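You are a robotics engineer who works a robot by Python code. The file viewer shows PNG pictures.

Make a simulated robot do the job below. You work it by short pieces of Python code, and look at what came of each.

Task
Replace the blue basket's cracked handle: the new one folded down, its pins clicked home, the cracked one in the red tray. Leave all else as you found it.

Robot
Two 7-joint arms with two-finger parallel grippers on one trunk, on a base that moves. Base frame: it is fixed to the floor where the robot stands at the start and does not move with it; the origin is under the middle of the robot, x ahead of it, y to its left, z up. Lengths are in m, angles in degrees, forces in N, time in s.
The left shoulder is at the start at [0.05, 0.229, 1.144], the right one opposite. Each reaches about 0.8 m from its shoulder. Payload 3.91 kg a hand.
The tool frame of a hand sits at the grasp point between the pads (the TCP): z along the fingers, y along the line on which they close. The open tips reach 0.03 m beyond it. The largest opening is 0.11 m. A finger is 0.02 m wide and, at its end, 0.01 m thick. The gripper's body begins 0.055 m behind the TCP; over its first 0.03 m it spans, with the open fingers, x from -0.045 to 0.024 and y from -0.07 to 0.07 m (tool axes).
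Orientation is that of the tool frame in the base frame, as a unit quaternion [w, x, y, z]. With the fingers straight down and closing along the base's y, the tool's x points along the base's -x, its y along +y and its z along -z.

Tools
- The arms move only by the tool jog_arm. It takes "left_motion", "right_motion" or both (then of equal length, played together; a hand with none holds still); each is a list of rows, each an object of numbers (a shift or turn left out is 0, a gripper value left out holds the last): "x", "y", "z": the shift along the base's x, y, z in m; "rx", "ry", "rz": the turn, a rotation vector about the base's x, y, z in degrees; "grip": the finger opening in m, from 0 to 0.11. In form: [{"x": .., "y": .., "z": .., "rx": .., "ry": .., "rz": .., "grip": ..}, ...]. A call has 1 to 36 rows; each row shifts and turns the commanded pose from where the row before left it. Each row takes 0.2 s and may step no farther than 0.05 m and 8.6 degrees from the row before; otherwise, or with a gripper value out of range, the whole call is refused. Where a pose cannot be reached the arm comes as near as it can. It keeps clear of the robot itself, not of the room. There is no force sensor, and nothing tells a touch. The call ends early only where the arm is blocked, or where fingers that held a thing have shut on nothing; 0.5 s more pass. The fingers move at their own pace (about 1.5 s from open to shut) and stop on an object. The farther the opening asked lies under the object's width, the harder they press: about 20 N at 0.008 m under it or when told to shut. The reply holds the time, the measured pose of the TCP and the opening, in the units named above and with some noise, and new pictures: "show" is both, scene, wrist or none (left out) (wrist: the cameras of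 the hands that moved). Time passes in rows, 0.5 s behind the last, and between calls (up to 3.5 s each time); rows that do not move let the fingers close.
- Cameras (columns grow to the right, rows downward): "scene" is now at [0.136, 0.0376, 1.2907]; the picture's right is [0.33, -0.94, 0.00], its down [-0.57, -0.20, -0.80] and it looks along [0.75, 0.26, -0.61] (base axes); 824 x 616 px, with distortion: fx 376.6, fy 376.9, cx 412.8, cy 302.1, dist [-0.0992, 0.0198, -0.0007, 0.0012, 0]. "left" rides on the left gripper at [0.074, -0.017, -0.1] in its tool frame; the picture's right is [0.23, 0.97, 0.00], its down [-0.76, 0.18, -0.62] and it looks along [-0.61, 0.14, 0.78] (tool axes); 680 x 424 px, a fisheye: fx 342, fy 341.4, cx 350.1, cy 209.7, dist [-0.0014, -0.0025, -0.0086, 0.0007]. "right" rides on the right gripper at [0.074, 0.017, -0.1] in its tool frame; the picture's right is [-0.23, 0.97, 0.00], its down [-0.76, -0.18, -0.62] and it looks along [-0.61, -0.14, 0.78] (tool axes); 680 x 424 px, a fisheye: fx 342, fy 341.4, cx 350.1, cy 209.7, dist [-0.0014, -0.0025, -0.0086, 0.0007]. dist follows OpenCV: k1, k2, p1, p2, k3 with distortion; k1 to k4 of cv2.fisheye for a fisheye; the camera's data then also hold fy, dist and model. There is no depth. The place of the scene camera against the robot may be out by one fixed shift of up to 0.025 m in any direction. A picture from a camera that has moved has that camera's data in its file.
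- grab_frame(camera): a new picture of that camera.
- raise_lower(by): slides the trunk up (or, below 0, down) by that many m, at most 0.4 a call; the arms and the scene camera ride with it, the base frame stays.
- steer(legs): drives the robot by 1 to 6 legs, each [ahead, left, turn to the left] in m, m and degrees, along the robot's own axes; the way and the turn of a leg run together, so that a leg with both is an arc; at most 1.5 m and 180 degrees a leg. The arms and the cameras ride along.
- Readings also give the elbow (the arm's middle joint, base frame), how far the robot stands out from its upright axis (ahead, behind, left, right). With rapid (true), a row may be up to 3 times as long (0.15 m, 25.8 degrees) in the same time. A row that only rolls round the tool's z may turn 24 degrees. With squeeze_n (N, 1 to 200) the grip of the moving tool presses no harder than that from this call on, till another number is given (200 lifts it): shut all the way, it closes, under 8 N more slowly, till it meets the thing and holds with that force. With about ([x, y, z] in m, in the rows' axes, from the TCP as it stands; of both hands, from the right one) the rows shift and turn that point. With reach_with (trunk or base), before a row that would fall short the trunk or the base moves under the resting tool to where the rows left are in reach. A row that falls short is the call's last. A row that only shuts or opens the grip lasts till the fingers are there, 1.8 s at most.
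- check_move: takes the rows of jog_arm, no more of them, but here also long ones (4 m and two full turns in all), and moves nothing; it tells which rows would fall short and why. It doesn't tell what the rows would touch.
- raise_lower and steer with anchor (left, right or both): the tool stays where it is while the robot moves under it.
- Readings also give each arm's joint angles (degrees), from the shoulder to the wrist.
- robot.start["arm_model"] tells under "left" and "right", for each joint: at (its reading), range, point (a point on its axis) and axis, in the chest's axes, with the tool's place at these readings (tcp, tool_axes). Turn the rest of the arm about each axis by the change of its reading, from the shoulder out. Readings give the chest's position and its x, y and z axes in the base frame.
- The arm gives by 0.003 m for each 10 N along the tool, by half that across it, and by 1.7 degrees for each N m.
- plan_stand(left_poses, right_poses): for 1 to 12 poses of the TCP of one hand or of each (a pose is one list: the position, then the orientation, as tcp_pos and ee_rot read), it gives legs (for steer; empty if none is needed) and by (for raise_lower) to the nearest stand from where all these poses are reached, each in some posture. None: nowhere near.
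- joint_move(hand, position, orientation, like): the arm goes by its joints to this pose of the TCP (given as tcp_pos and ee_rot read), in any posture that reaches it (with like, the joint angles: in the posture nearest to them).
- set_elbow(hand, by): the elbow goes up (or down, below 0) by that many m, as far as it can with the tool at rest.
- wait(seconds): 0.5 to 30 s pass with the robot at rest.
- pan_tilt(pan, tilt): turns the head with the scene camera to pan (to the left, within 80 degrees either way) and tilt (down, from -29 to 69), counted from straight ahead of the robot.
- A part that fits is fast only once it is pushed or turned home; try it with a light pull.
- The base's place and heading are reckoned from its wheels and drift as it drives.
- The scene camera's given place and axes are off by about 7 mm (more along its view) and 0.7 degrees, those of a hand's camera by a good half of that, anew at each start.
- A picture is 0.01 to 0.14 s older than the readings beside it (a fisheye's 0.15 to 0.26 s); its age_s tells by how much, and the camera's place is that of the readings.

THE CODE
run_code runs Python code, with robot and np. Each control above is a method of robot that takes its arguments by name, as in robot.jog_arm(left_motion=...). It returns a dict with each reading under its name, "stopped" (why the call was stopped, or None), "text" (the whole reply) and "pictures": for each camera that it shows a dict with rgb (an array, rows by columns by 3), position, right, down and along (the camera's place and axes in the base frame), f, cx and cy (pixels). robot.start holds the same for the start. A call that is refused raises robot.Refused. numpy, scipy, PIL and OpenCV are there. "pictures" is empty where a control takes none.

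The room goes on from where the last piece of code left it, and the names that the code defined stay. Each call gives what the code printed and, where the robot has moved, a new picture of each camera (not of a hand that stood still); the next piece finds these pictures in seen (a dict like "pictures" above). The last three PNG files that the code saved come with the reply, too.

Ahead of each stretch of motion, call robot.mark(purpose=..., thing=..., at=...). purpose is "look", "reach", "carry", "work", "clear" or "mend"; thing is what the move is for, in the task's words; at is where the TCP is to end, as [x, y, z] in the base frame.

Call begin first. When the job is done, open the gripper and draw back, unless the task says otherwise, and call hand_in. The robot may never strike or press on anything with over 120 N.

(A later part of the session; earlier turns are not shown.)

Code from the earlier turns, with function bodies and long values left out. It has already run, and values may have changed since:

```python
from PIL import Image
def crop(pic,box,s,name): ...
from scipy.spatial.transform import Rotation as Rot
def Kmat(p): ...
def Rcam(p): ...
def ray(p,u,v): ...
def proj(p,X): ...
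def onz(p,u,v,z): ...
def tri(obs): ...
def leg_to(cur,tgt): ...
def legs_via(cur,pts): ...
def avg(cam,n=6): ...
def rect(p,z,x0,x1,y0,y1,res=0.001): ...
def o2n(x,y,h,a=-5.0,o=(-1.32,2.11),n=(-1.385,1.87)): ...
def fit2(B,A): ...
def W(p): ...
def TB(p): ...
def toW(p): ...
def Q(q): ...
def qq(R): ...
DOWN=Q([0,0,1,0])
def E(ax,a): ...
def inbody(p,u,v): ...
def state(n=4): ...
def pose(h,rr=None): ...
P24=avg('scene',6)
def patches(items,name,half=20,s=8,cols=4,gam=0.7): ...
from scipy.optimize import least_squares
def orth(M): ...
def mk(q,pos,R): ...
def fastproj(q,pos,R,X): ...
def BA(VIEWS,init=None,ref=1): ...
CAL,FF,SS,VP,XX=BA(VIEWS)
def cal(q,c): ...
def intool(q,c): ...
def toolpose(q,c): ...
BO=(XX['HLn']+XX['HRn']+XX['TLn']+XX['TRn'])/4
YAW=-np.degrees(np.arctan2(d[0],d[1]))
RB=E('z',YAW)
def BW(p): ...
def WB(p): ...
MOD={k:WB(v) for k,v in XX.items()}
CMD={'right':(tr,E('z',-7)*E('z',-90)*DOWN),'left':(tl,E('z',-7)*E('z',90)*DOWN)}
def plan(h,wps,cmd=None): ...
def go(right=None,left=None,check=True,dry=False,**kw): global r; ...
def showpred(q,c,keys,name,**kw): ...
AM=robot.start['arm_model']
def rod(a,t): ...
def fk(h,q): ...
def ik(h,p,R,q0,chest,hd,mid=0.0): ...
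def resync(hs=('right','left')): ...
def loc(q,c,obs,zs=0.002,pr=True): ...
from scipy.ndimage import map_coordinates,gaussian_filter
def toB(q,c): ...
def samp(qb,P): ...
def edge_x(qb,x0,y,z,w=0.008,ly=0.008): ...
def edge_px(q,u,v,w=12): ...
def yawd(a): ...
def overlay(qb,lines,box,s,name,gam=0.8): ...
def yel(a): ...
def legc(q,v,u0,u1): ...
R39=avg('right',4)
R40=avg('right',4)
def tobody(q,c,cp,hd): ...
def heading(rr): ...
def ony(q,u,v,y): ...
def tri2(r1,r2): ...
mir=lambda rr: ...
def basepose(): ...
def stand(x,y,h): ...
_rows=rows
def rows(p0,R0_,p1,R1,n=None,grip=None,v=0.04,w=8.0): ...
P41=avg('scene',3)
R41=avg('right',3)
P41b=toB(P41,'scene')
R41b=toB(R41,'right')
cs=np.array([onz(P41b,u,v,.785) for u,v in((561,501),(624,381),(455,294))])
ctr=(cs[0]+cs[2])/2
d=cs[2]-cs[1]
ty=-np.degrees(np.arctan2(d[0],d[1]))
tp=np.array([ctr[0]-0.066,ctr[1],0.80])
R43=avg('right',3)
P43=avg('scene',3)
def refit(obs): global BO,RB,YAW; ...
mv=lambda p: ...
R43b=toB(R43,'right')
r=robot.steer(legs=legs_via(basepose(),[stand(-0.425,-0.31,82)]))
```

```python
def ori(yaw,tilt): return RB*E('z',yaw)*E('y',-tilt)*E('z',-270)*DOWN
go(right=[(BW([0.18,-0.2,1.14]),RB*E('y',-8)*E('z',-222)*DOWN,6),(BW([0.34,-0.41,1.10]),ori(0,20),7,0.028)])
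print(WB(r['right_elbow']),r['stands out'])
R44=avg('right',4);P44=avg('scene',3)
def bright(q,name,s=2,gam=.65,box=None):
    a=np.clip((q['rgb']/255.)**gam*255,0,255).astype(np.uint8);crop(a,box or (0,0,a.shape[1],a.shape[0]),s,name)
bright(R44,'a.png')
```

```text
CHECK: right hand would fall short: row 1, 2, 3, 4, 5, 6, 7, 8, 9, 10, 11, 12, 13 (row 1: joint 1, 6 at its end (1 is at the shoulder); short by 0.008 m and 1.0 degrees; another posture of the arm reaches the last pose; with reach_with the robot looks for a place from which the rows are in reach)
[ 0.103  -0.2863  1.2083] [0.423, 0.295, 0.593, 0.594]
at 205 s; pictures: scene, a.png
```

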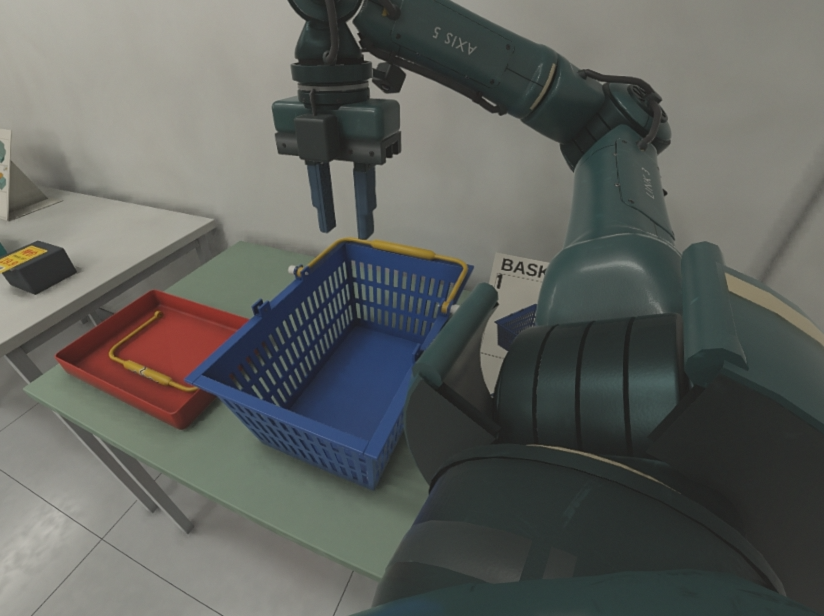

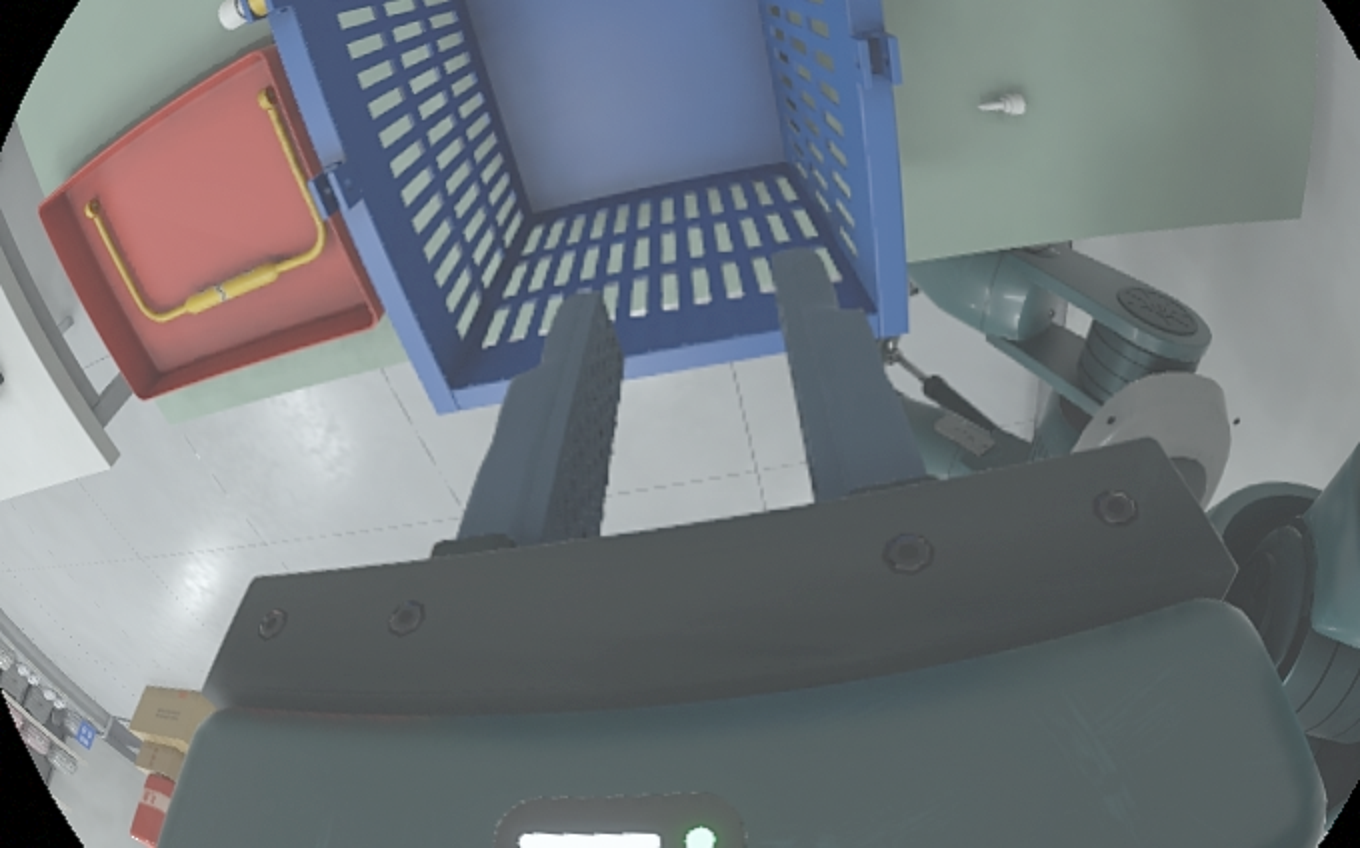

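```python
rgR=np.array(AM['right']['range'])
def armB(q,base,dz):
    Z=E('z',base[2]);c=np.array([base[0],base[1],1.1445+dz]);p,R,pts=fk('right',q)
    return Z.apply(p)+c,Z.as_matrix()@R,Z.apply(pts)+c
def clear(pts,card=(0.188,1.005)):
    a=pts[5][[0,2]];b=pts[3][[0,2]];d=(b-a)/np.linalg.norm(b-a);v=np.array(card)-a;return d[0]*v[1]-d[1]*v[0]
def best(p,R,base,dz,q0):
    def f(q):
        a,b,pts=armB(q,base,dz);return np.r_[(a-p)*1000,Rot.from_matrix(b@R.T).as_rotvec()*200,(1.5-pts[3][2])*3,(q-q0)*0.0005]
    s=least_squares(f,q0,bounds=(rgR[:,0]+2,rgR[:,1]-2),max_nfev=150);pts=armB(s.x,base,dz)[2]
    return s.x.round(0),round(np.linalg.norm(s.fun[:6]),1),round(clear(pts),3),pts[3].round(3)
for base in((-.433,-.311,82),(-.433,-.365,82),(-.415,-.37,89)):
  for dz in(0,.05,.1):
    for th,y in((20,-.42),):
        R=(E('y',-th)*E('z',-270)*DOWN).as_matrix();p=np.array([.412,y,.751])-R[:,2]*.026
        print(base,dz,th,y,best(p,R,base,dz,np.array([60,80,-120,45,0,30,100.])))
# forearm thickness
P24c=VP[7];a=ray(P24c,690,79)[1];b=ray(P24c,680,160)[1];print(np.degrees(np.arccos(a@b)))
o=P24c['position'];m=(a+b)/np.linalg.norm(a+b);W_=np.array([0.4244,-0.3894,1.255]);El=np.array([0.2409,-0.6266,1.235]);u=(El-W_)/np.linalg.norm(El-W_)
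for (ua,va) in((625,84),(660,72),(690,78),(770,93),(615,137),(680,158),(740,176),(680,170),(775,198),(567,53),(525,97)):
    dd=ray(P24c,ua,va)[1];n=np.cross(dd,u);n/=np.linalg.norm(n);X,_=tri2((o,dd),(W_,u));print(ua,va,'offset',round(n@(W_-o),4),'along',round((X-W_)@u,3))
crop(P24,(490,30,824,260),4,'a.png')
```

```text
(-0.433, -0.311, 82) 0 20 -0.42 (array([  44.,   92., -145.,   42.,   27.,   32.,   62.]), np.float64(0.0), np.float64(0.051), array([ 0.107, -0.346,  1.131]))
(-0.433, -0.311, 82) 0.05 20 -0.42 (array([-26.,  79., -64.,  27.,   9.,  33.,  70.]), np.float64(0.0), np.float64(0.043), array([ 0.095, -0.362,  1.12 ]))
(-0.433, -0.311, 82) 0.1 20 -0.42 (array([  -5.,   64., -132.,    8.,   58.,   39.,   68.]), np.float64(10.6), np.float64(0.024), array([ 0.067, -0.356,  1.098]))
(-0.433, -0.365, 82) 0 20 -0.42 (array([  3.,  94., -92.,  47.,   4.,  27.,  79.]), np.float64(0.0), np.float64(0.057), array([ 0.108, -0.391,  1.146]))
(-0.433, -0.365, 82) 0.05 20 -0.42 (array([  5.,  83., -95.,  35.,   7.,  28.,  77.]), np.float64(0.0), np.float64(0.053), array([ 0.104, -0.387,  1.14 ]))
(-0.433, -0.365, 82) 0.1 20 -0.42 (array([   6.,   65., -129.,    8.,   41.,   38.,   76.]), np.float64(3.3), np.float64(0.026), array([ 0.072, -0.384,  1.097]))
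(-0.415, -0.37, 89) 0 20 -0.42 (array([  49.,   99., -145.,   52.,   19.,   25.,   66.]), np.float64(0.0), np.float64(0.065), array([ 0.122, -0.369,  1.157]))
(-0.415, -0.37, 89) 0.05 20 -0.42 (array([-51.,  83., -50.,  42.,  29.,  26.,  63.]), np.float64(0.0), np.float64(0.064), array([ 0.12 , -0.36 ,  1.153]))
(-0.415, -0.37, 89) 0.1 20 -0.42 (array([-27.,  70., -62.,  22.,   8.,  30.,  74.]), np.float64(0.0), np.float64(0.049), array([ 0.1  , -0.376,  1.132]))
9.04794684733557
625 84 offset 0.0155 along 0.038
660 72 offset 0.0271 along 0.058
690 78 offset 0.0269 along 0.078
770 93 offset 0.0273 along 0.127
615 137 offset -0.0214 along 0.044
680 158 offset -0.0247 along 0.093
740 176 offset -0.0262 along 0.135
680 170 offset -0.0327 along 0.097
775 198 offset -0.034 along 0.162
567 53 offset 0.0289 along -0.009
525 97 offset -0.0069 along -0.033
at 205 s; pictures: a.png
```

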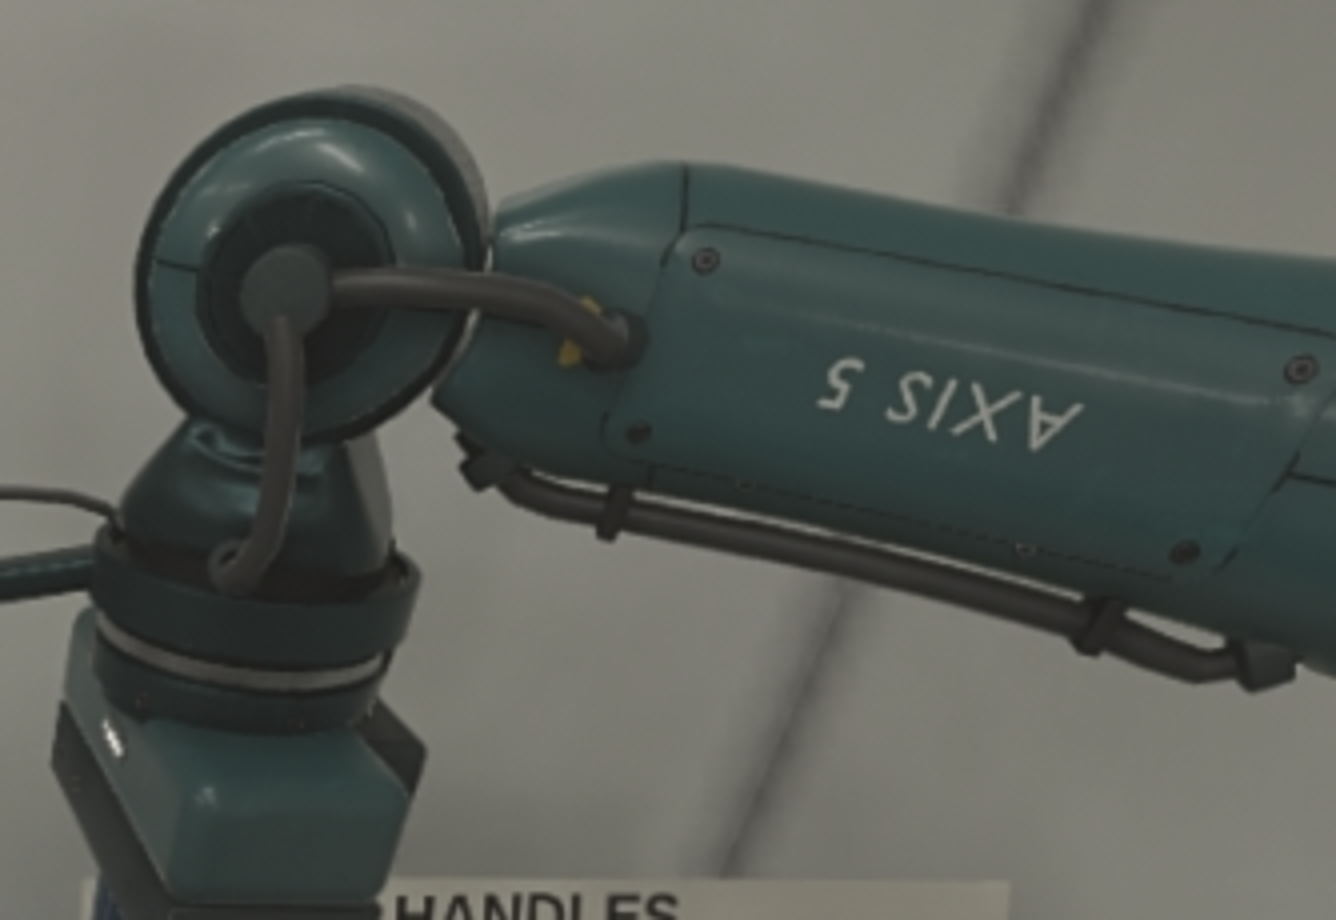

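```python
r=robot.steer(legs=legs_via(basepose(),[stand(-0.4345,-0.35,82)]));print(r['stopped'],WB(r['chest position']),heading(r)-YAW);resync()
print(WB(pose('right')[0]),r['right_joint angles'])
paths={'a':[(BW([0.22,-0.03,1.10]),RB*E('y',-15)*E('z',-215)*DOWN,6),(BW([0.33,-0.2,1.10]),RB*E('y',-20)*E('z',-245)*DOWN,5),(BW([0.37,-0.41,1.09]),ori(0,20),5,0.028)],
'b':[(BW([0.15,0.0,1.08]),RB*E('y',-5)*E('z',-200)*DOWN,4),(BW([0.30,-0.1,1.09]),RB*E('y',-15)*E('z',-235)*DOWN,5),(BW([0.37,-0.41,1.09]),ori(0,20),7,0.028)]}
for k in paths: go(right=paths[k],dry=True)
```

```text
None [-0.4358 -0.3505  1.1446] 81.9829593705904
[-0.0224 -0.0802  1.1393] [149.9, 78.1, -119.1, 115.1, -66.1, 111.9, 118.8]
CHECK: every row is in reach
CHECK: every row is in reach
at 206 s; pictures: scene, right, left
```

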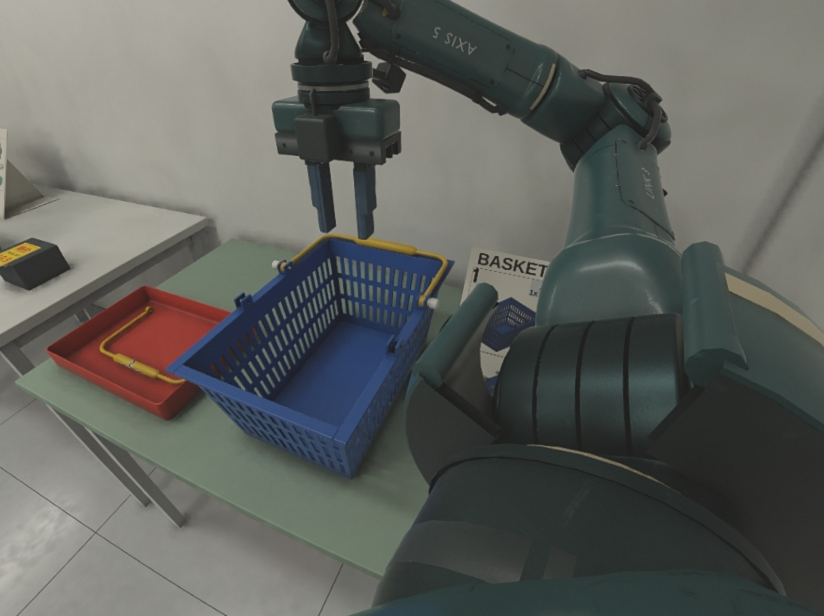

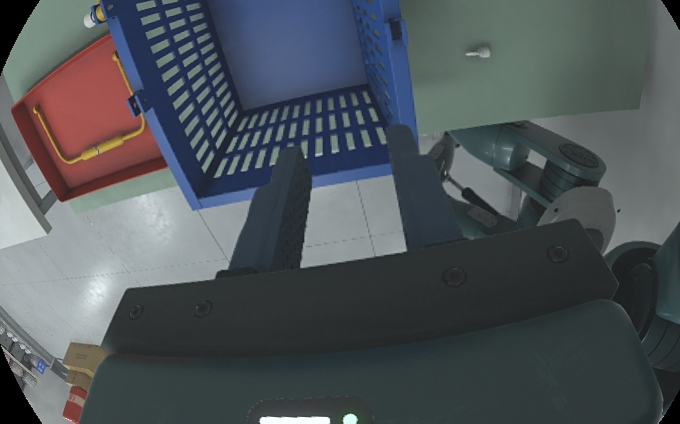

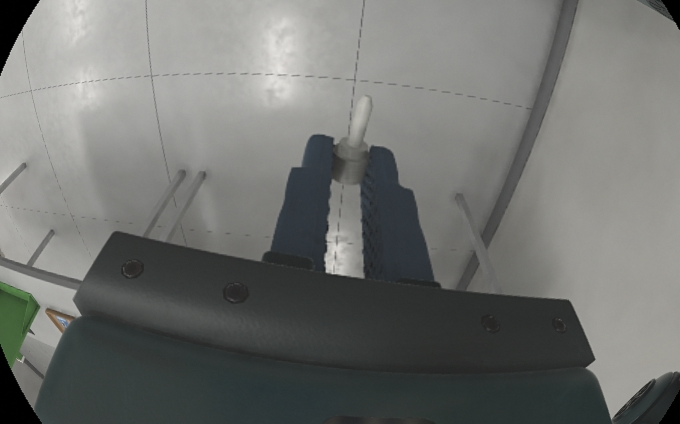

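```python
go(right=paths['a'])
print(WB(r['right_elbow']),r['stands out'])
R44=avg('right',4);P44=avg('scene',3)
bright(R44,'a.png')
```

```text
right B [ 0.3701 -0.4097  1.0898] err mm [ 0.1  0.3 -0.2] deg [ 0.2  -0.07  0.01] grip 0.028 [106.7, 117.9, -65.8, 68.1, -122.7, 103.3, 110.2]
[ 0.0608 -0.4977  1.1186] [0.423, 0.295, 0.593, 0.843]
at 209 s; pictures: scene, right, a.png
```

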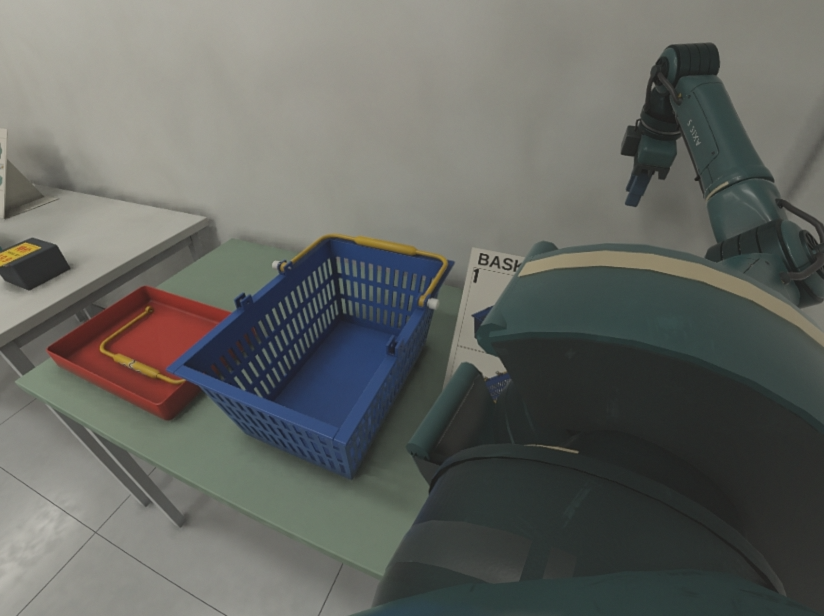

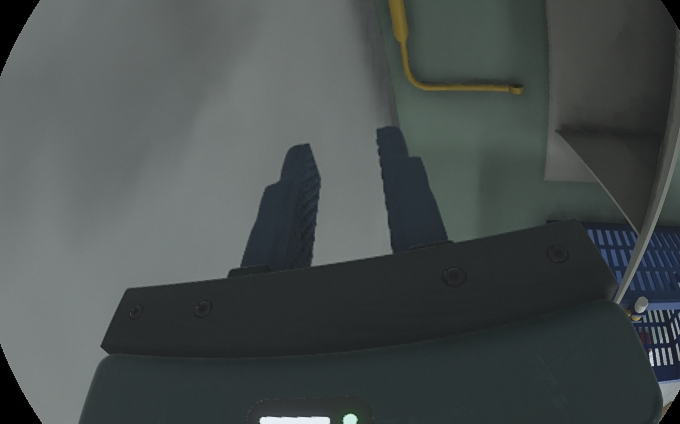

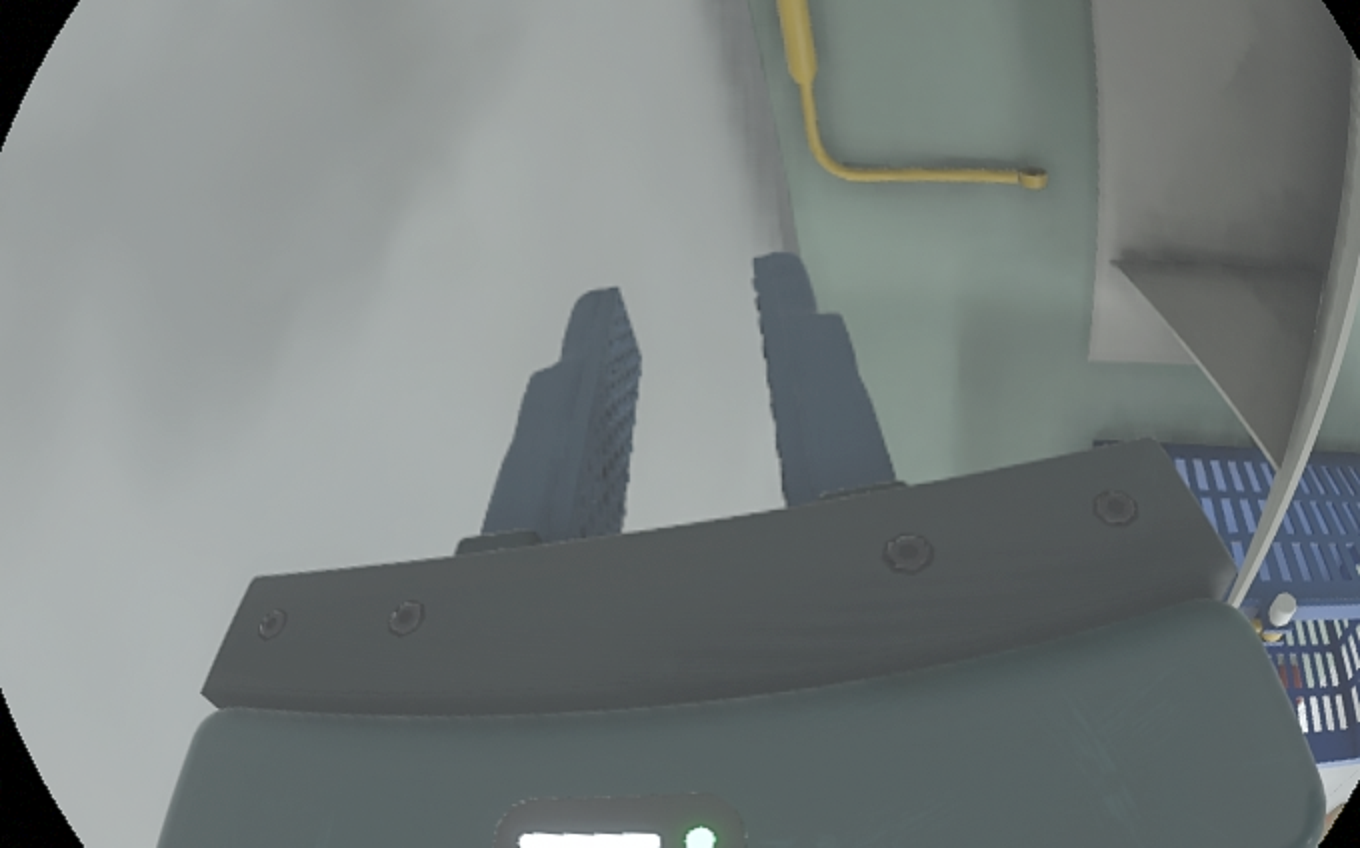

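```python
R44b=toB(R44,'right')
for n,(u,v,z) in dict(grip0=(396.5,2,.751),gripend=(402,42,.751),bar=(405,62,.751),leg1=(440,87.5,.751),leg2=(500,88,.751),eye=(516.5,89.5,.751),tab1=(376,10,.742),tab2=(397,115,.742),cb=(544,180,.744),cb2=(548.5,50,.744),ct=(675,60,1.005),ct2=(662,140,1.005),ct3=(640,230,1.005),ct4=(616,296,1.005)).items(): print(n,onz(R44b,u,v,z))
r=robot.set_elbow(hand='right',by=0.25);print(r['stopped'],r['right_joint angles'],WB(r['right_elbow']),WB(pose('right')[0]))
```

```text
grip0 [ 0.4224 -0.4423  0.751 ]
gripend [ 0.4252 -0.389   0.751 ]
bar [ 0.426  -0.3613  0.751 ]
leg1 [ 0.3844 -0.3229  0.751 ]
leg2 [ 0.3052 -0.3214  0.751 ]
eye [ 0.2834 -0.3197  0.751 ]
tab1 [ 0.4531 -0.4346  0.742 ]
tab2 [ 0.4527 -0.2798  0.742 ]
cb [ 0.2346 -0.1746  0.744 ]
cb2 [ 0.2397 -0.3723  0.744 ]
ct [ 0.2105 -0.4417  1.005 ]
ct2 [ 0.2105 -0.3927  1.005 ]
ct3 [ 0.2051 -0.3224  1.005 ]
ct4 [ 0.1981 -0.2464  1.005 ]
None [10.5, 136.7, -86.7, 68.1, -13.3, 49.5, 89.0] [ 0.0197 -0.4036  1.3544] [ 0.3713 -0.4097  1.0887]
at 212 s; pictures: scene
```

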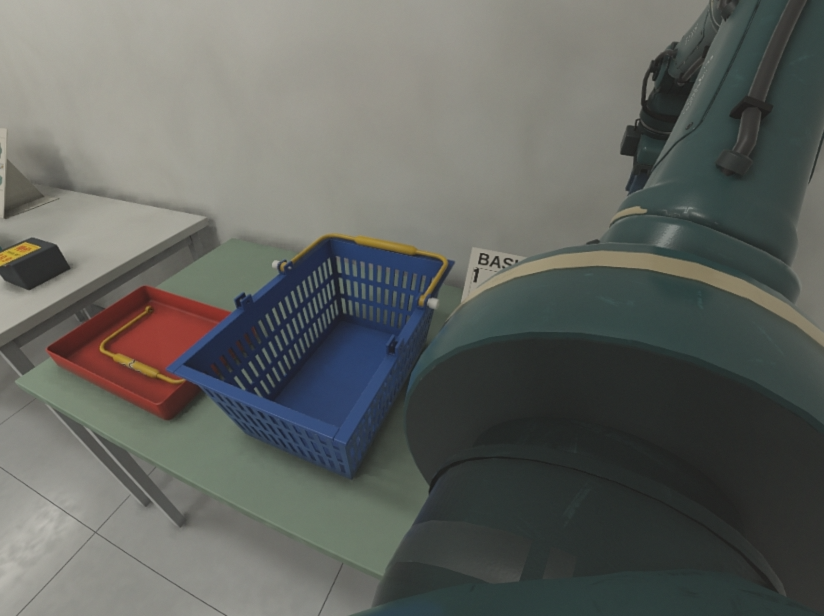

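```python
patches([(R44,650,190),(R44,620,280),(R44,400,35)],'a.png',half=32,s=8,cols=3)
base=(*WB(r['chest position'])[:2],heading(r)-YAW);print(base)
for th in(12,16,20,24):
  for y in(-.41,-.435,-.455):
    R=(E('z',-3)*E('y',-th)*E('z',-270)*DOWN).as_matrix();p=np.array([.4235+(y+.42)*.05,y,.751])-R[:,2]*.026
    q,e,c,el=best(p,R,base,0,np.array([10,90,-90,45,0,30,85.]));print(th,y,q,e,round(clear(armB(q,base,0)[2],(0.203,1.005)),3))
```

```text
(np.float64(-0.4345553483481434), np.float64(-0.35082016791249526), np.float64(81.9829593705904))
12 -0.41 [  3.  76. -95.   8.   3.  57.  85.] 0.9 0.008
12 -0.435 [ -3.  76. -99.   8.  15.  57.  81.] 2.7 0.008
12 -0.455 [  -9.   76. -103.    8.   26.   56.   79.] 4.7 0.01
16 -0.41 [  9.  87. -99.  30.   2.  41.  84.] 0.0 0.042
16 -0.435 [-21.  85. -69.  28.   4.  42.  81.] 0.0 0.033
16 -0.455 [-32.  83. -58.  24.   4.  44.  79.] 0.0 0.032
20 -0.41 [ -1.  91. -88.  40.   1.  31.  84.] 0.0 0.046
20 -0.435 [-17.  90. -79.  38.  14.  32.  76.] 0.0 0.043
20 -0.455 [-64.  87. -31.  36.  13.  34.  74.] 0.0 0.037
24 -0.41 [ -4.  93. -85.  46.   4.  23.  82.] 0.0 0.044
24 -0.435 [  40.   93. -130.   45.    9.   24.   76.] 0.0 0.04
24 -0.455 [  48.   92. -145.   43.   22.   26.   67.] 0.0 0.038
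at 212 s; pictures: a.png
```

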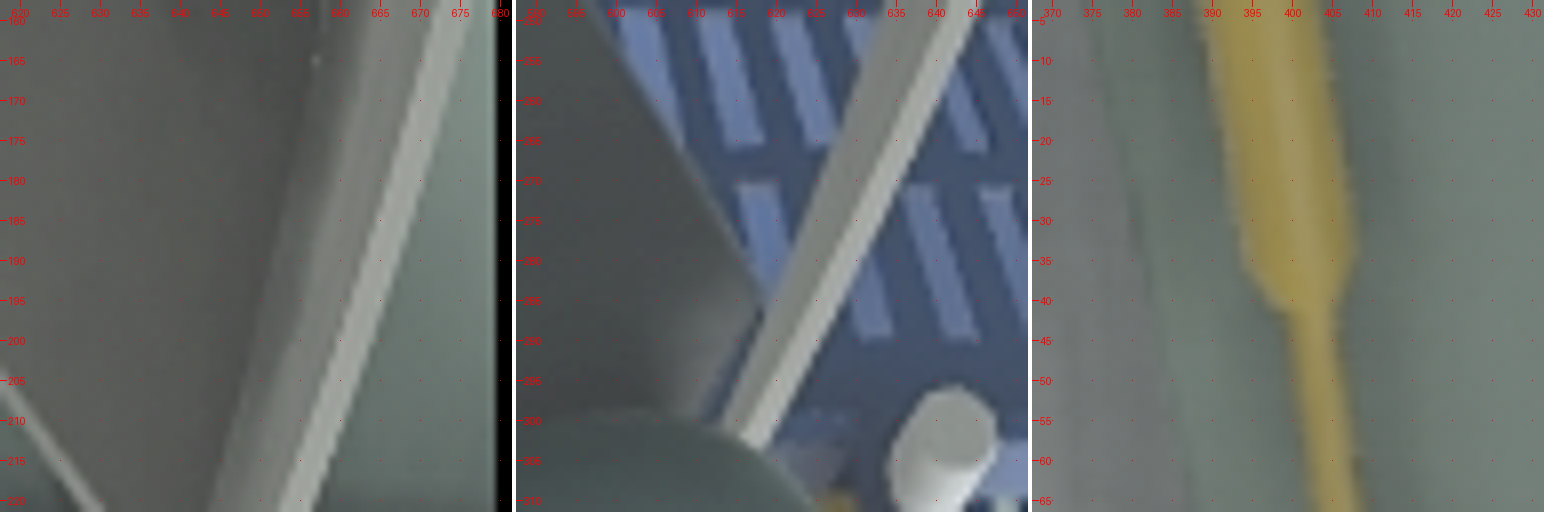

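```python
print([onz(R44b,u,v,1.005) for u,v in((666.5,190),(675,160),(631.5,280))],[onz(R44b,u,v,1.003) for u,v in((654,190),(621.5,280))])
def report():
    p,R=pose('right');w=WB(p-R.apply([0,0,.19]));e=WB(r['right_elbow']);print('elbow',e,'wrist',w,'clear',round(clear({5:w,3:e},(0.2,1.005)),3))
Rg=ori(-3,20);zt=RB.inv().apply(Rg.apply([0,0,1]))
G=np.array([0.4235,-0.42,0.751]);Tg=G-zt*.026;print(Tg)
go(right=[(BW([0.395,-0.42,0.98]),Rg,3),(BW(Tg+[-0.01,0,0.08]),Rg,4),(BW(Tg),Rg,4)],dry=True)
go(right=[(BW([0.395,-0.42,0.98]),Rg,3),(BW(Tg+[-0.01,0,0.08]),Rg,4)]);report()
R45=avg('right',4);bright(R45,'a.png')
```

```text
[array([ 0.1953, -0.3578,  1.005 ]), array([ 0.1961, -0.3804,  1.005 ]), array([ 0.1913, -0.2682,  1.005 ])] [array([ 0.2044, -0.3555,  1.003 ]), array([ 0.1998, -0.2655,  1.003 ])]
[ 0.4146 -0.4195  0.7754]
CHECK: every row is in reach
right B [ 0.4052 -0.4202  0.8555] err mm [ 0.5 -0.7  0.1] deg [ 0.03  0.15 -0.15] grip 0.028 [15.7, 105.9, -98.6, 55.0, -8.5, 30.9, 88.0]
elbow [ 0.0934 -0.3949  1.2096] wrist [ 0.3408 -0.4167  1.0342] clear 0.105
at 214 s; pictures: scene, right, a.png
```

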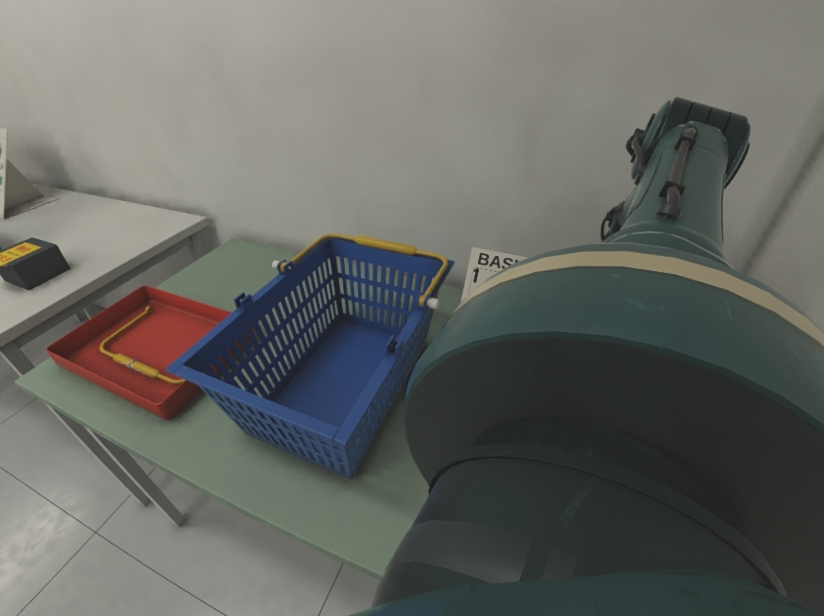

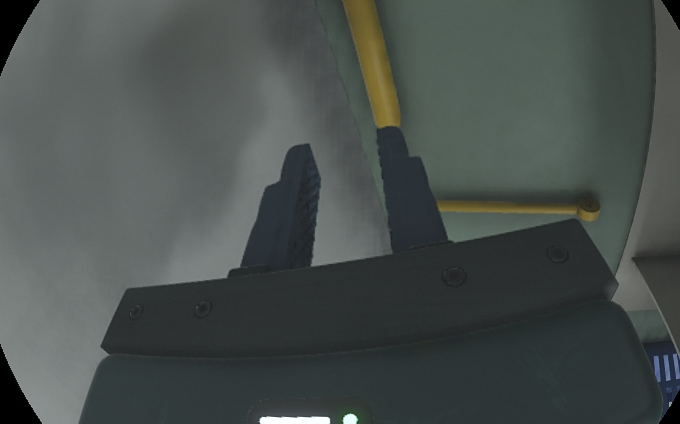

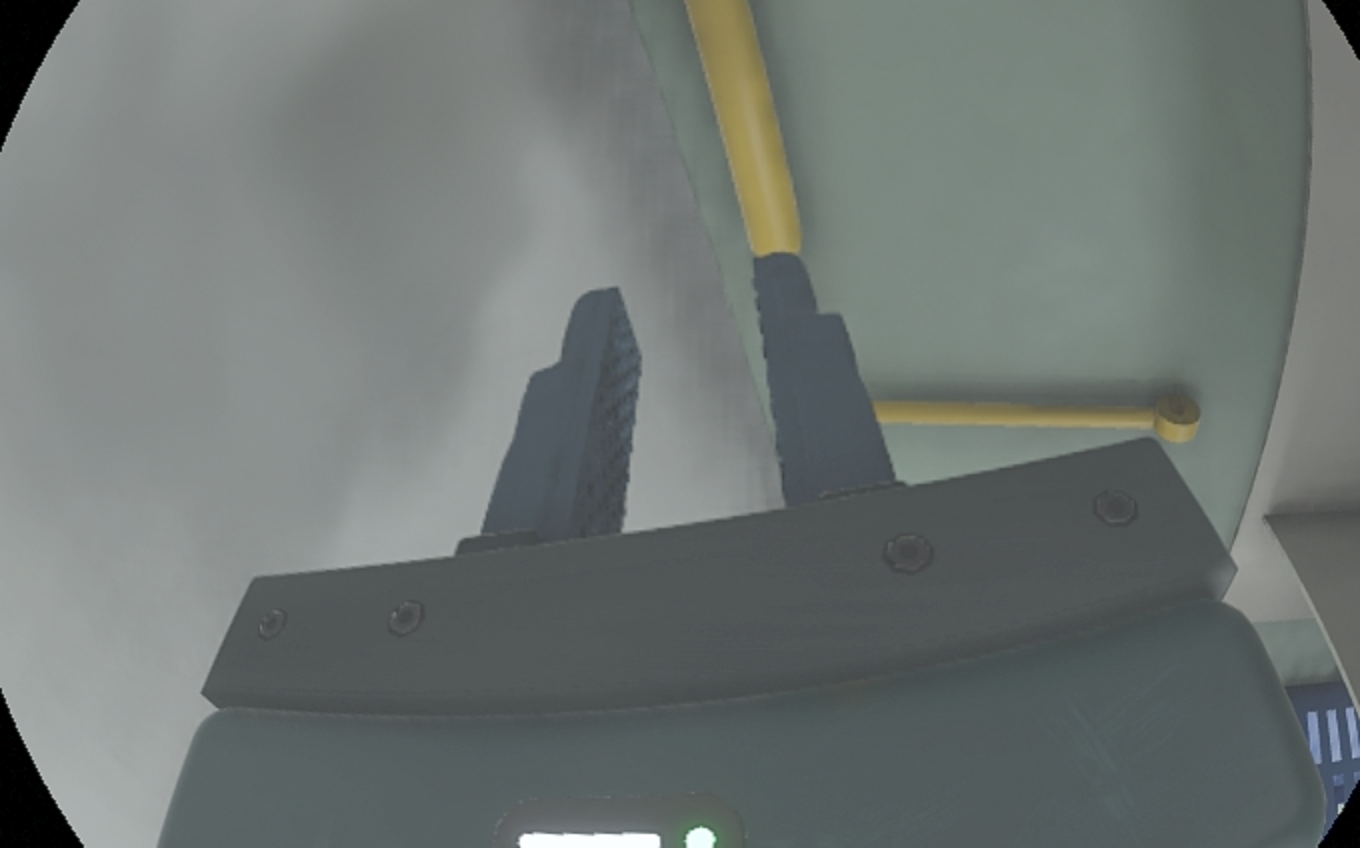

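```python
R45b=toB(R45,'right')
def gripline(qb,vs,u0,u1,z=.751):
    P=[]
    for v in vs:
        u,w=legc(qb,v,u0,u1);X=onz(qb,u,v,z);P.append(X)
    P=np.array(P);k=np.polyfit(P[:,1],P[:,0],1);print(P.round(4).tolist(),'yaw',-np.degrees(np.arctan(k[0])));return k
k=gripline(R45b,(10,40,70,100,115),330,410)
print('eye',tri([(R45b,588.7,209),(R44b,516.5,89.5)]),onz(R45b,588.7,209,.751),onz(R45b,445,206,.751),onz(R45b,570,209.7,.751))
G=np.array([np.polyval(k,-.422),-0.422,0.751]);Tg=G-zt*.026;print(Tg)
go(right=[(BW(Tg-zt*.027),Rg,3,0.026)]);report()
R46=avg('right',4);bright(R46,'a.png');R46b=toB(R46,'right');k=gripline(R46b,(20,40,70,100,115),290,385)
print(WB(toolpose(R46,'right')[0]),WB(CMD['right'][0]))
```

```text
[[0.419, -0.4733, 0.751], [0.4193, -0.4543, 0.751], [0.4197, -0.4347, 0.751], [0.4201, -0.4143, 0.751], [0.4204, -0.4036, 0.751]] yaw -1.121701853383034
eye (array([ 0.2814, -0.3173,  0.7423]), [0.0016, 0.0016]) [ 0.2831 -0.3255  0.751 ] [ 0.3918 -0.3274  0.751 ] [ 0.2977 -0.3247  0.751 ]
[ 0.4111 -0.4215  0.7754]
right B [ 0.402  -0.4199  0.7997] err mm [ 0.2  1.1 -1.1] deg [ 0.09 -0.09 -0.13] grip 0.0248 [18.5, 97.7, -105.0, 49.4, -2.0, 28.1, 84.0]
elbow [ 0.1036 -0.3868  1.1652] wrist [ 0.3368 -0.4167  0.9782] clear 0.065
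[[0.4197, -0.4784, 0.751], [0.4195, -0.4686, 0.751], [0.4196, -0.4536, 0.751], [0.4198, -0.4381, 0.751], [0.4199, -0.43, 0.751]] yaw -0.3228056335613013
[ 0.4024 -0.4205  0.8015] [ 0.4019 -0.4211  0.8008]
at 215 s; pictures: scene, right, a.png
```

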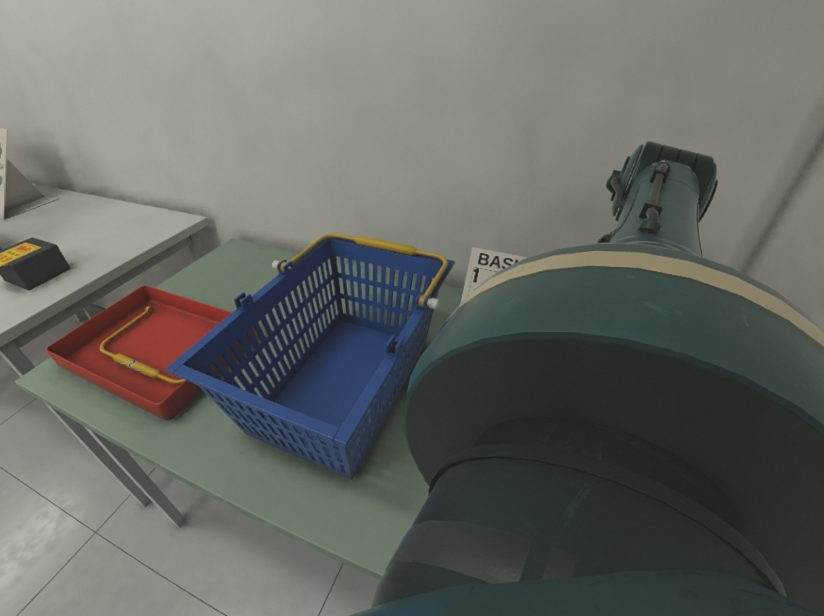

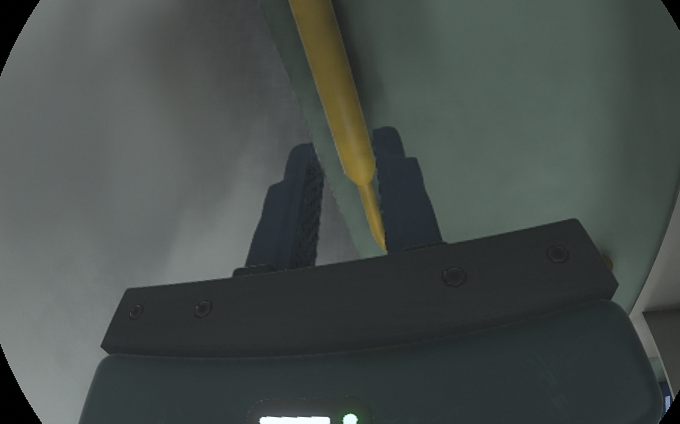

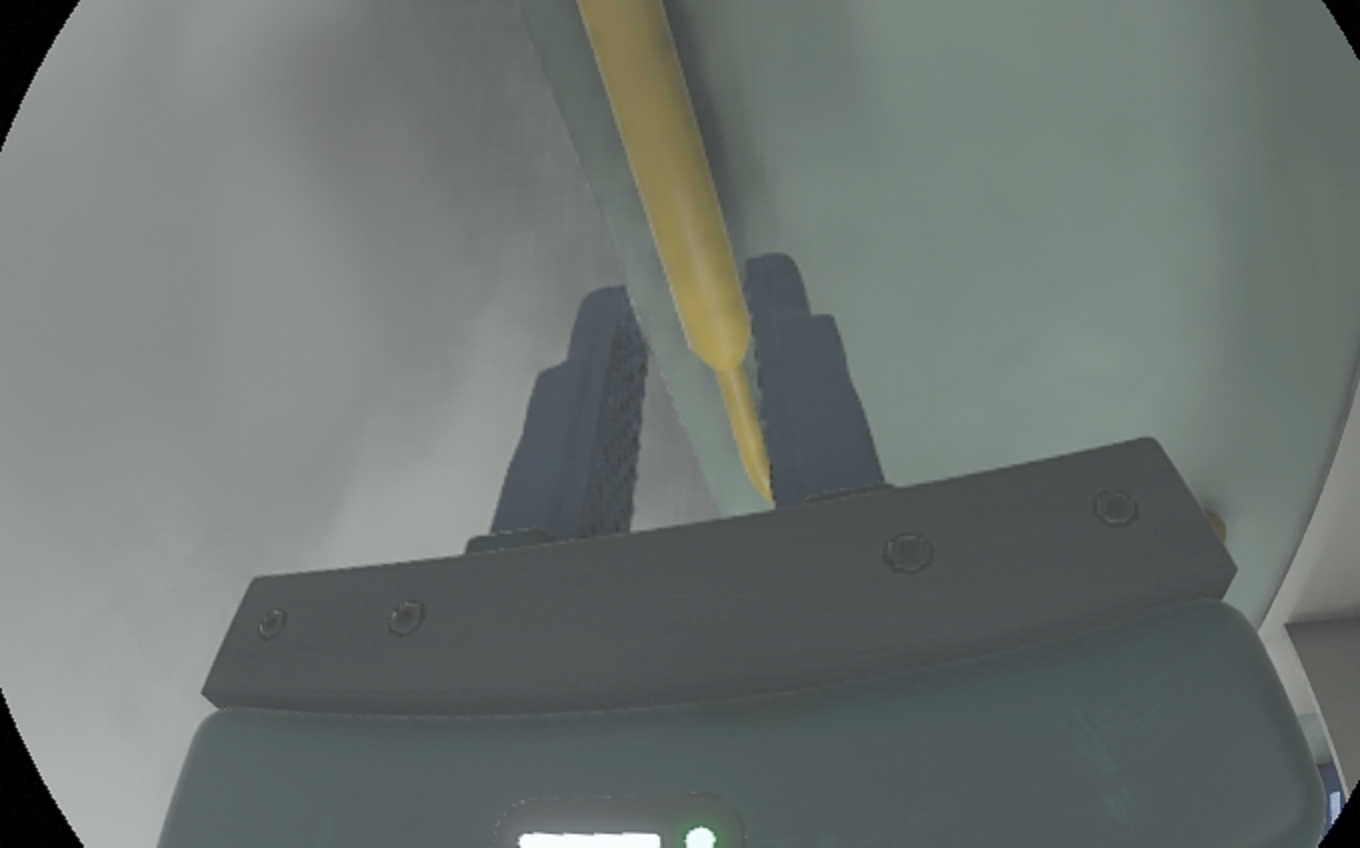

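```python
print(tri([(R46b,364,183),(R44b,402,41.5)]),onz(R46b,364,183,.751))
for v in(30,70,110):
    u,w=legc(R46,v,285,385);a=ray(R46b,u-w/2,v)[1];b=ray(R46b,u+w/2,v)[1]
    ang=abs(np.arctan2(a[0],-a[2])-np.arctan2(b[0],-b[2]));X=onz(R46b,u,v,.751);print('dia',2*np.sin(ang/2)*np.linalg.norm((X-R46b['position'])[[0,2]]))
Rg=ori(-1,20);zt=RB.inv().apply(Rg.apply([0,0,1]))
G=np.array([0.4195,-0.428,0.750]);Tg=G-zt*.0265
go(right=[(BW(Tg-zt*.012),Rg,2),(BW(Tg),Rg,3),(None,None,1)]);report()
R47=avg('right',3)
go(right=[(None,None,1,0.0)]);report()
R48=avg('right',3)
patches([(R47,345,165),(R48,345,165),(R40,345,165)],'a.png',half=65,s=4,cols=3,gam=.6)
```

```text
(array([ 0.4236, -0.3882,  0.7489]), [0.0022, 0.0022]) [ 0.4205 -0.3888  0.751 ]
dia 0.015890371006184983
dia 0.01633254170212652
dia 0.016374991910555588
right B [ 0.4108 -0.4272  0.7762] err mm [0.5 0.6 1.3] deg [-0.14  0.18 -0.29] grip 0.0248 [19.2, 90.3, -113.7, 39.2, 12.6, 31.9, 74.2]
elbow [ 0.1073 -0.3803  1.1275] wrist [ 0.3464 -0.4252  0.9549] clear 0.045
right B [ 0.4118 -0.4275  0.7754] err mm [1.4 0.2 0.5] deg [ 0.01  0.01 -0.26] grip 0.0168 [19.1, 90.0, -113.9, 38.7, 13.0, 32.1, 74.2]
elbow [ 0.1052 -0.3801  1.1255] wrist [ 0.3468 -0.4261  0.954 ] clear 0.043
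at 217 s; pictures: scene, right, a.png
```

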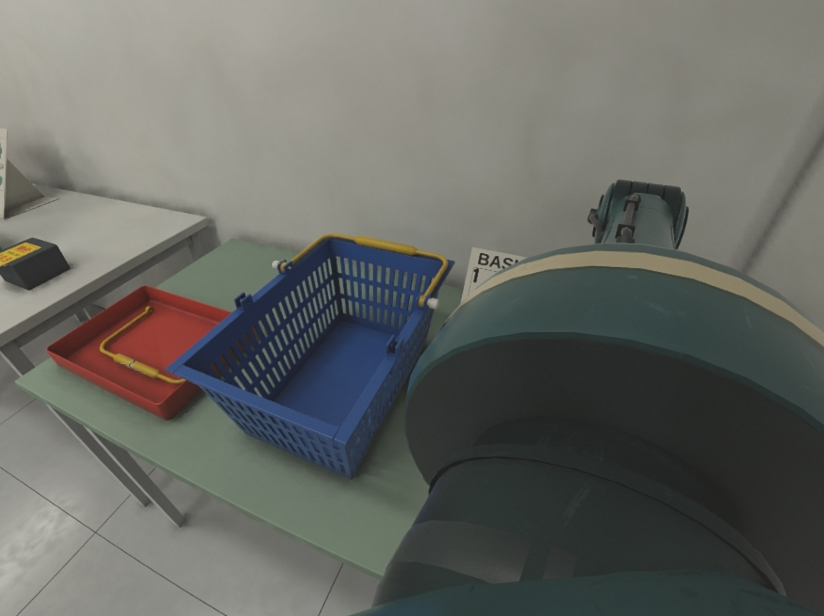

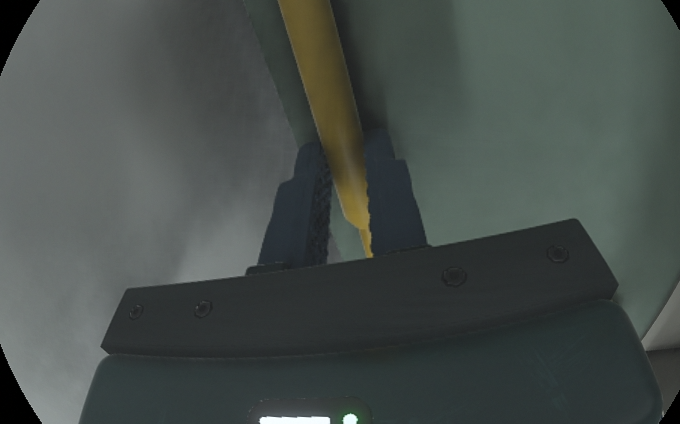

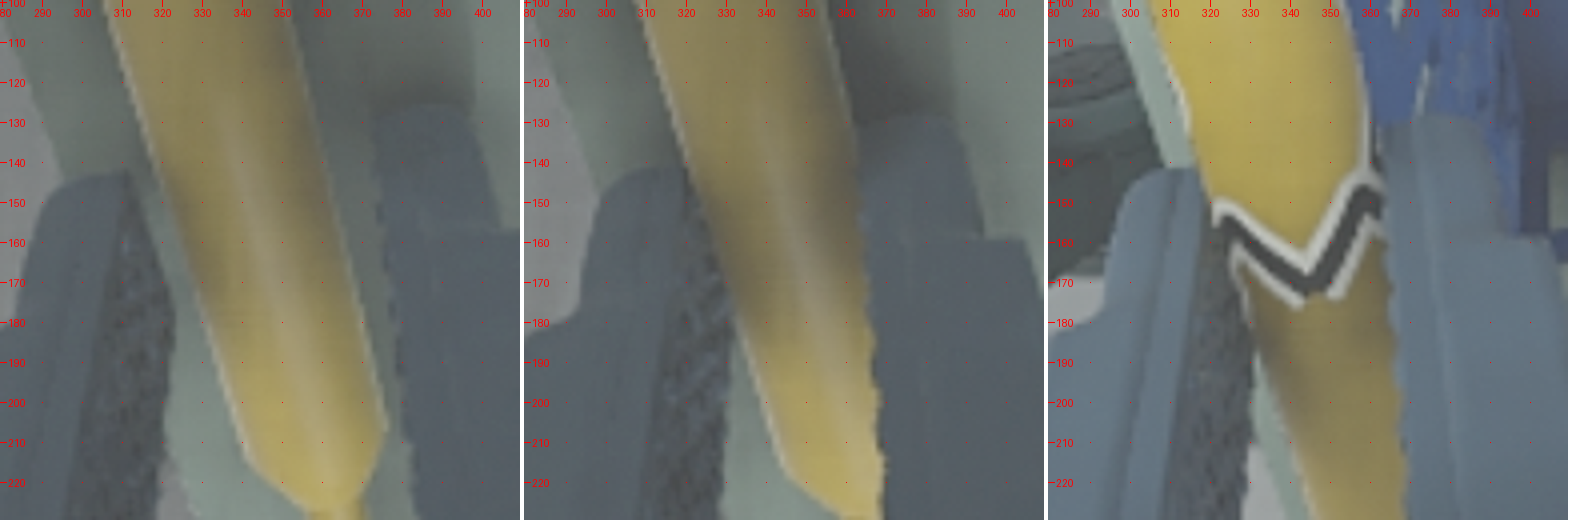

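```python
def sil(q,v,u0,u1):
    a=q['rgb'][v-1:v+2,u0:u1].astype(float).mean(0);y=gaussian_filter((a[:,0]-a[:,2])/(a.sum(1)+20),0.6)
    k=y.argmax();out=[]
    for sgn in(-1,1):
        i=k
        while 0<i<len(y)-1 and y[i]>0.3*y[k]: i+=sgn
        bg=y[np.clip(i+3*sgn,0,len(y)-1)];fg=y[i-5*sgn];t=(bg+fg)/2;j=i-5*sgn
        while y[j+sgn]>t:j+=sgn
        out.append(u0+j+sgn*(y[j]-t)/(y[j]-y[j+sgn]))
    return out
def cyl(q,vs,rad=.009):
    qt=intool(q,'right');out=[]
    for v in vs:
        a,b=sil(q,v,265,375);ang=[np.arctan2(d[1],d[2]) for d in(ray(qt,a,v)[1],ray(qt,b,v)[1])]
        D=rad/np.sin(abs(ang[1]-ang[0])/2);m=np.mean(ang);out.append([a,b,(qt['position'][1]+D*np.sin(m))*1000,(qt['position'][2]+D*np.cos(m))*1000])
    print(np.round(out,1).tolist())
for q in(R39,R40,R41,R47,R48): cyl(q,(40,50,60,100))
```

```text
[[286.1, 337.9, -0.7, 25.0], [289.0, 340.5, -0.6, 24.6], [292.1, 343.0, -0.6, 24.7], [304.4, 352.3, -1.0, 26.2]]
[[286.0, 338.0, -0.6, 24.6], [289.0, 340.5, -0.6, 24.4], [292.2, 343.1, -0.6, 24.7], [304.5, 352.3, -1.0, 26.5]]
[[286.3, 338.1, -0.6, 25.1], [289.2, 340.5, -0.6, 24.9], [292.4, 342.6, -0.9, 26.4], [304.5, 351.6, -1.4, 28.3]]
[[287.3, 335.2, -2.4, 35.4], [290.3, 338.0, -2.3, 34.6], [293.5, 340.7, -2.2, 34.5], [306.1, 350.6, -2.4, 35.8]]
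[[290.1, 338.7, -0.9, 33.2], [293.1, 341.6, -0.8, 32.2], [296.1, 343.5, -1.1, 33.9], [308.5, 353.4, -1.1, 34.6]]
at 217 s; pictures: none, as the robot has not moved
```

```python
robot.mark(purpose="mend", thing="new handle", at=BW([0.392,-0.425,0.771]).tolist())
R1=ori(1.0,20);z1=RB.inv().apply(R1.apply([0,0,1]));G1=np.array([0.400,-0.398,0.7505])
R2=ori(1.0,15);z2=RB.inv().apply(R2.apply([0,0,1]));G2=np.array([0.4012,-0.425,0.748])
go(right=[(BW(G1-z1*.0265),R1,4),(None,None,1),(None,None,1,0.025),(BW(G2-z2*.029),R2,3),(BW(G2-z2*.0245),R2,2),(None,None,1)]);report()
R49=avg('right',3);cyl(R49,(40,50,60,100))
```

```text
right B [ 0.3942 -0.4248  0.774 ] err mm [-0.6  0.3  2.3] deg [ 0.28  0.27 -0.29] grip 0.0253 [19.6, 90.8, -113.6, 39.6, 10.5, 37.2, 73.8]
elbow [ 0.1051 -0.3795  1.1312] wrist [ 0.346  -0.4262  0.9578] clear 0.047
[[286.0, 335.2, -2.1, 31.6], [289.0, 337.9, -2.1, 31.2], [292.2, 340.7, -1.9, 30.9], [304.9, 350.9, -1.9, 31.4]]
at 220 s; pictures: scene, right
```

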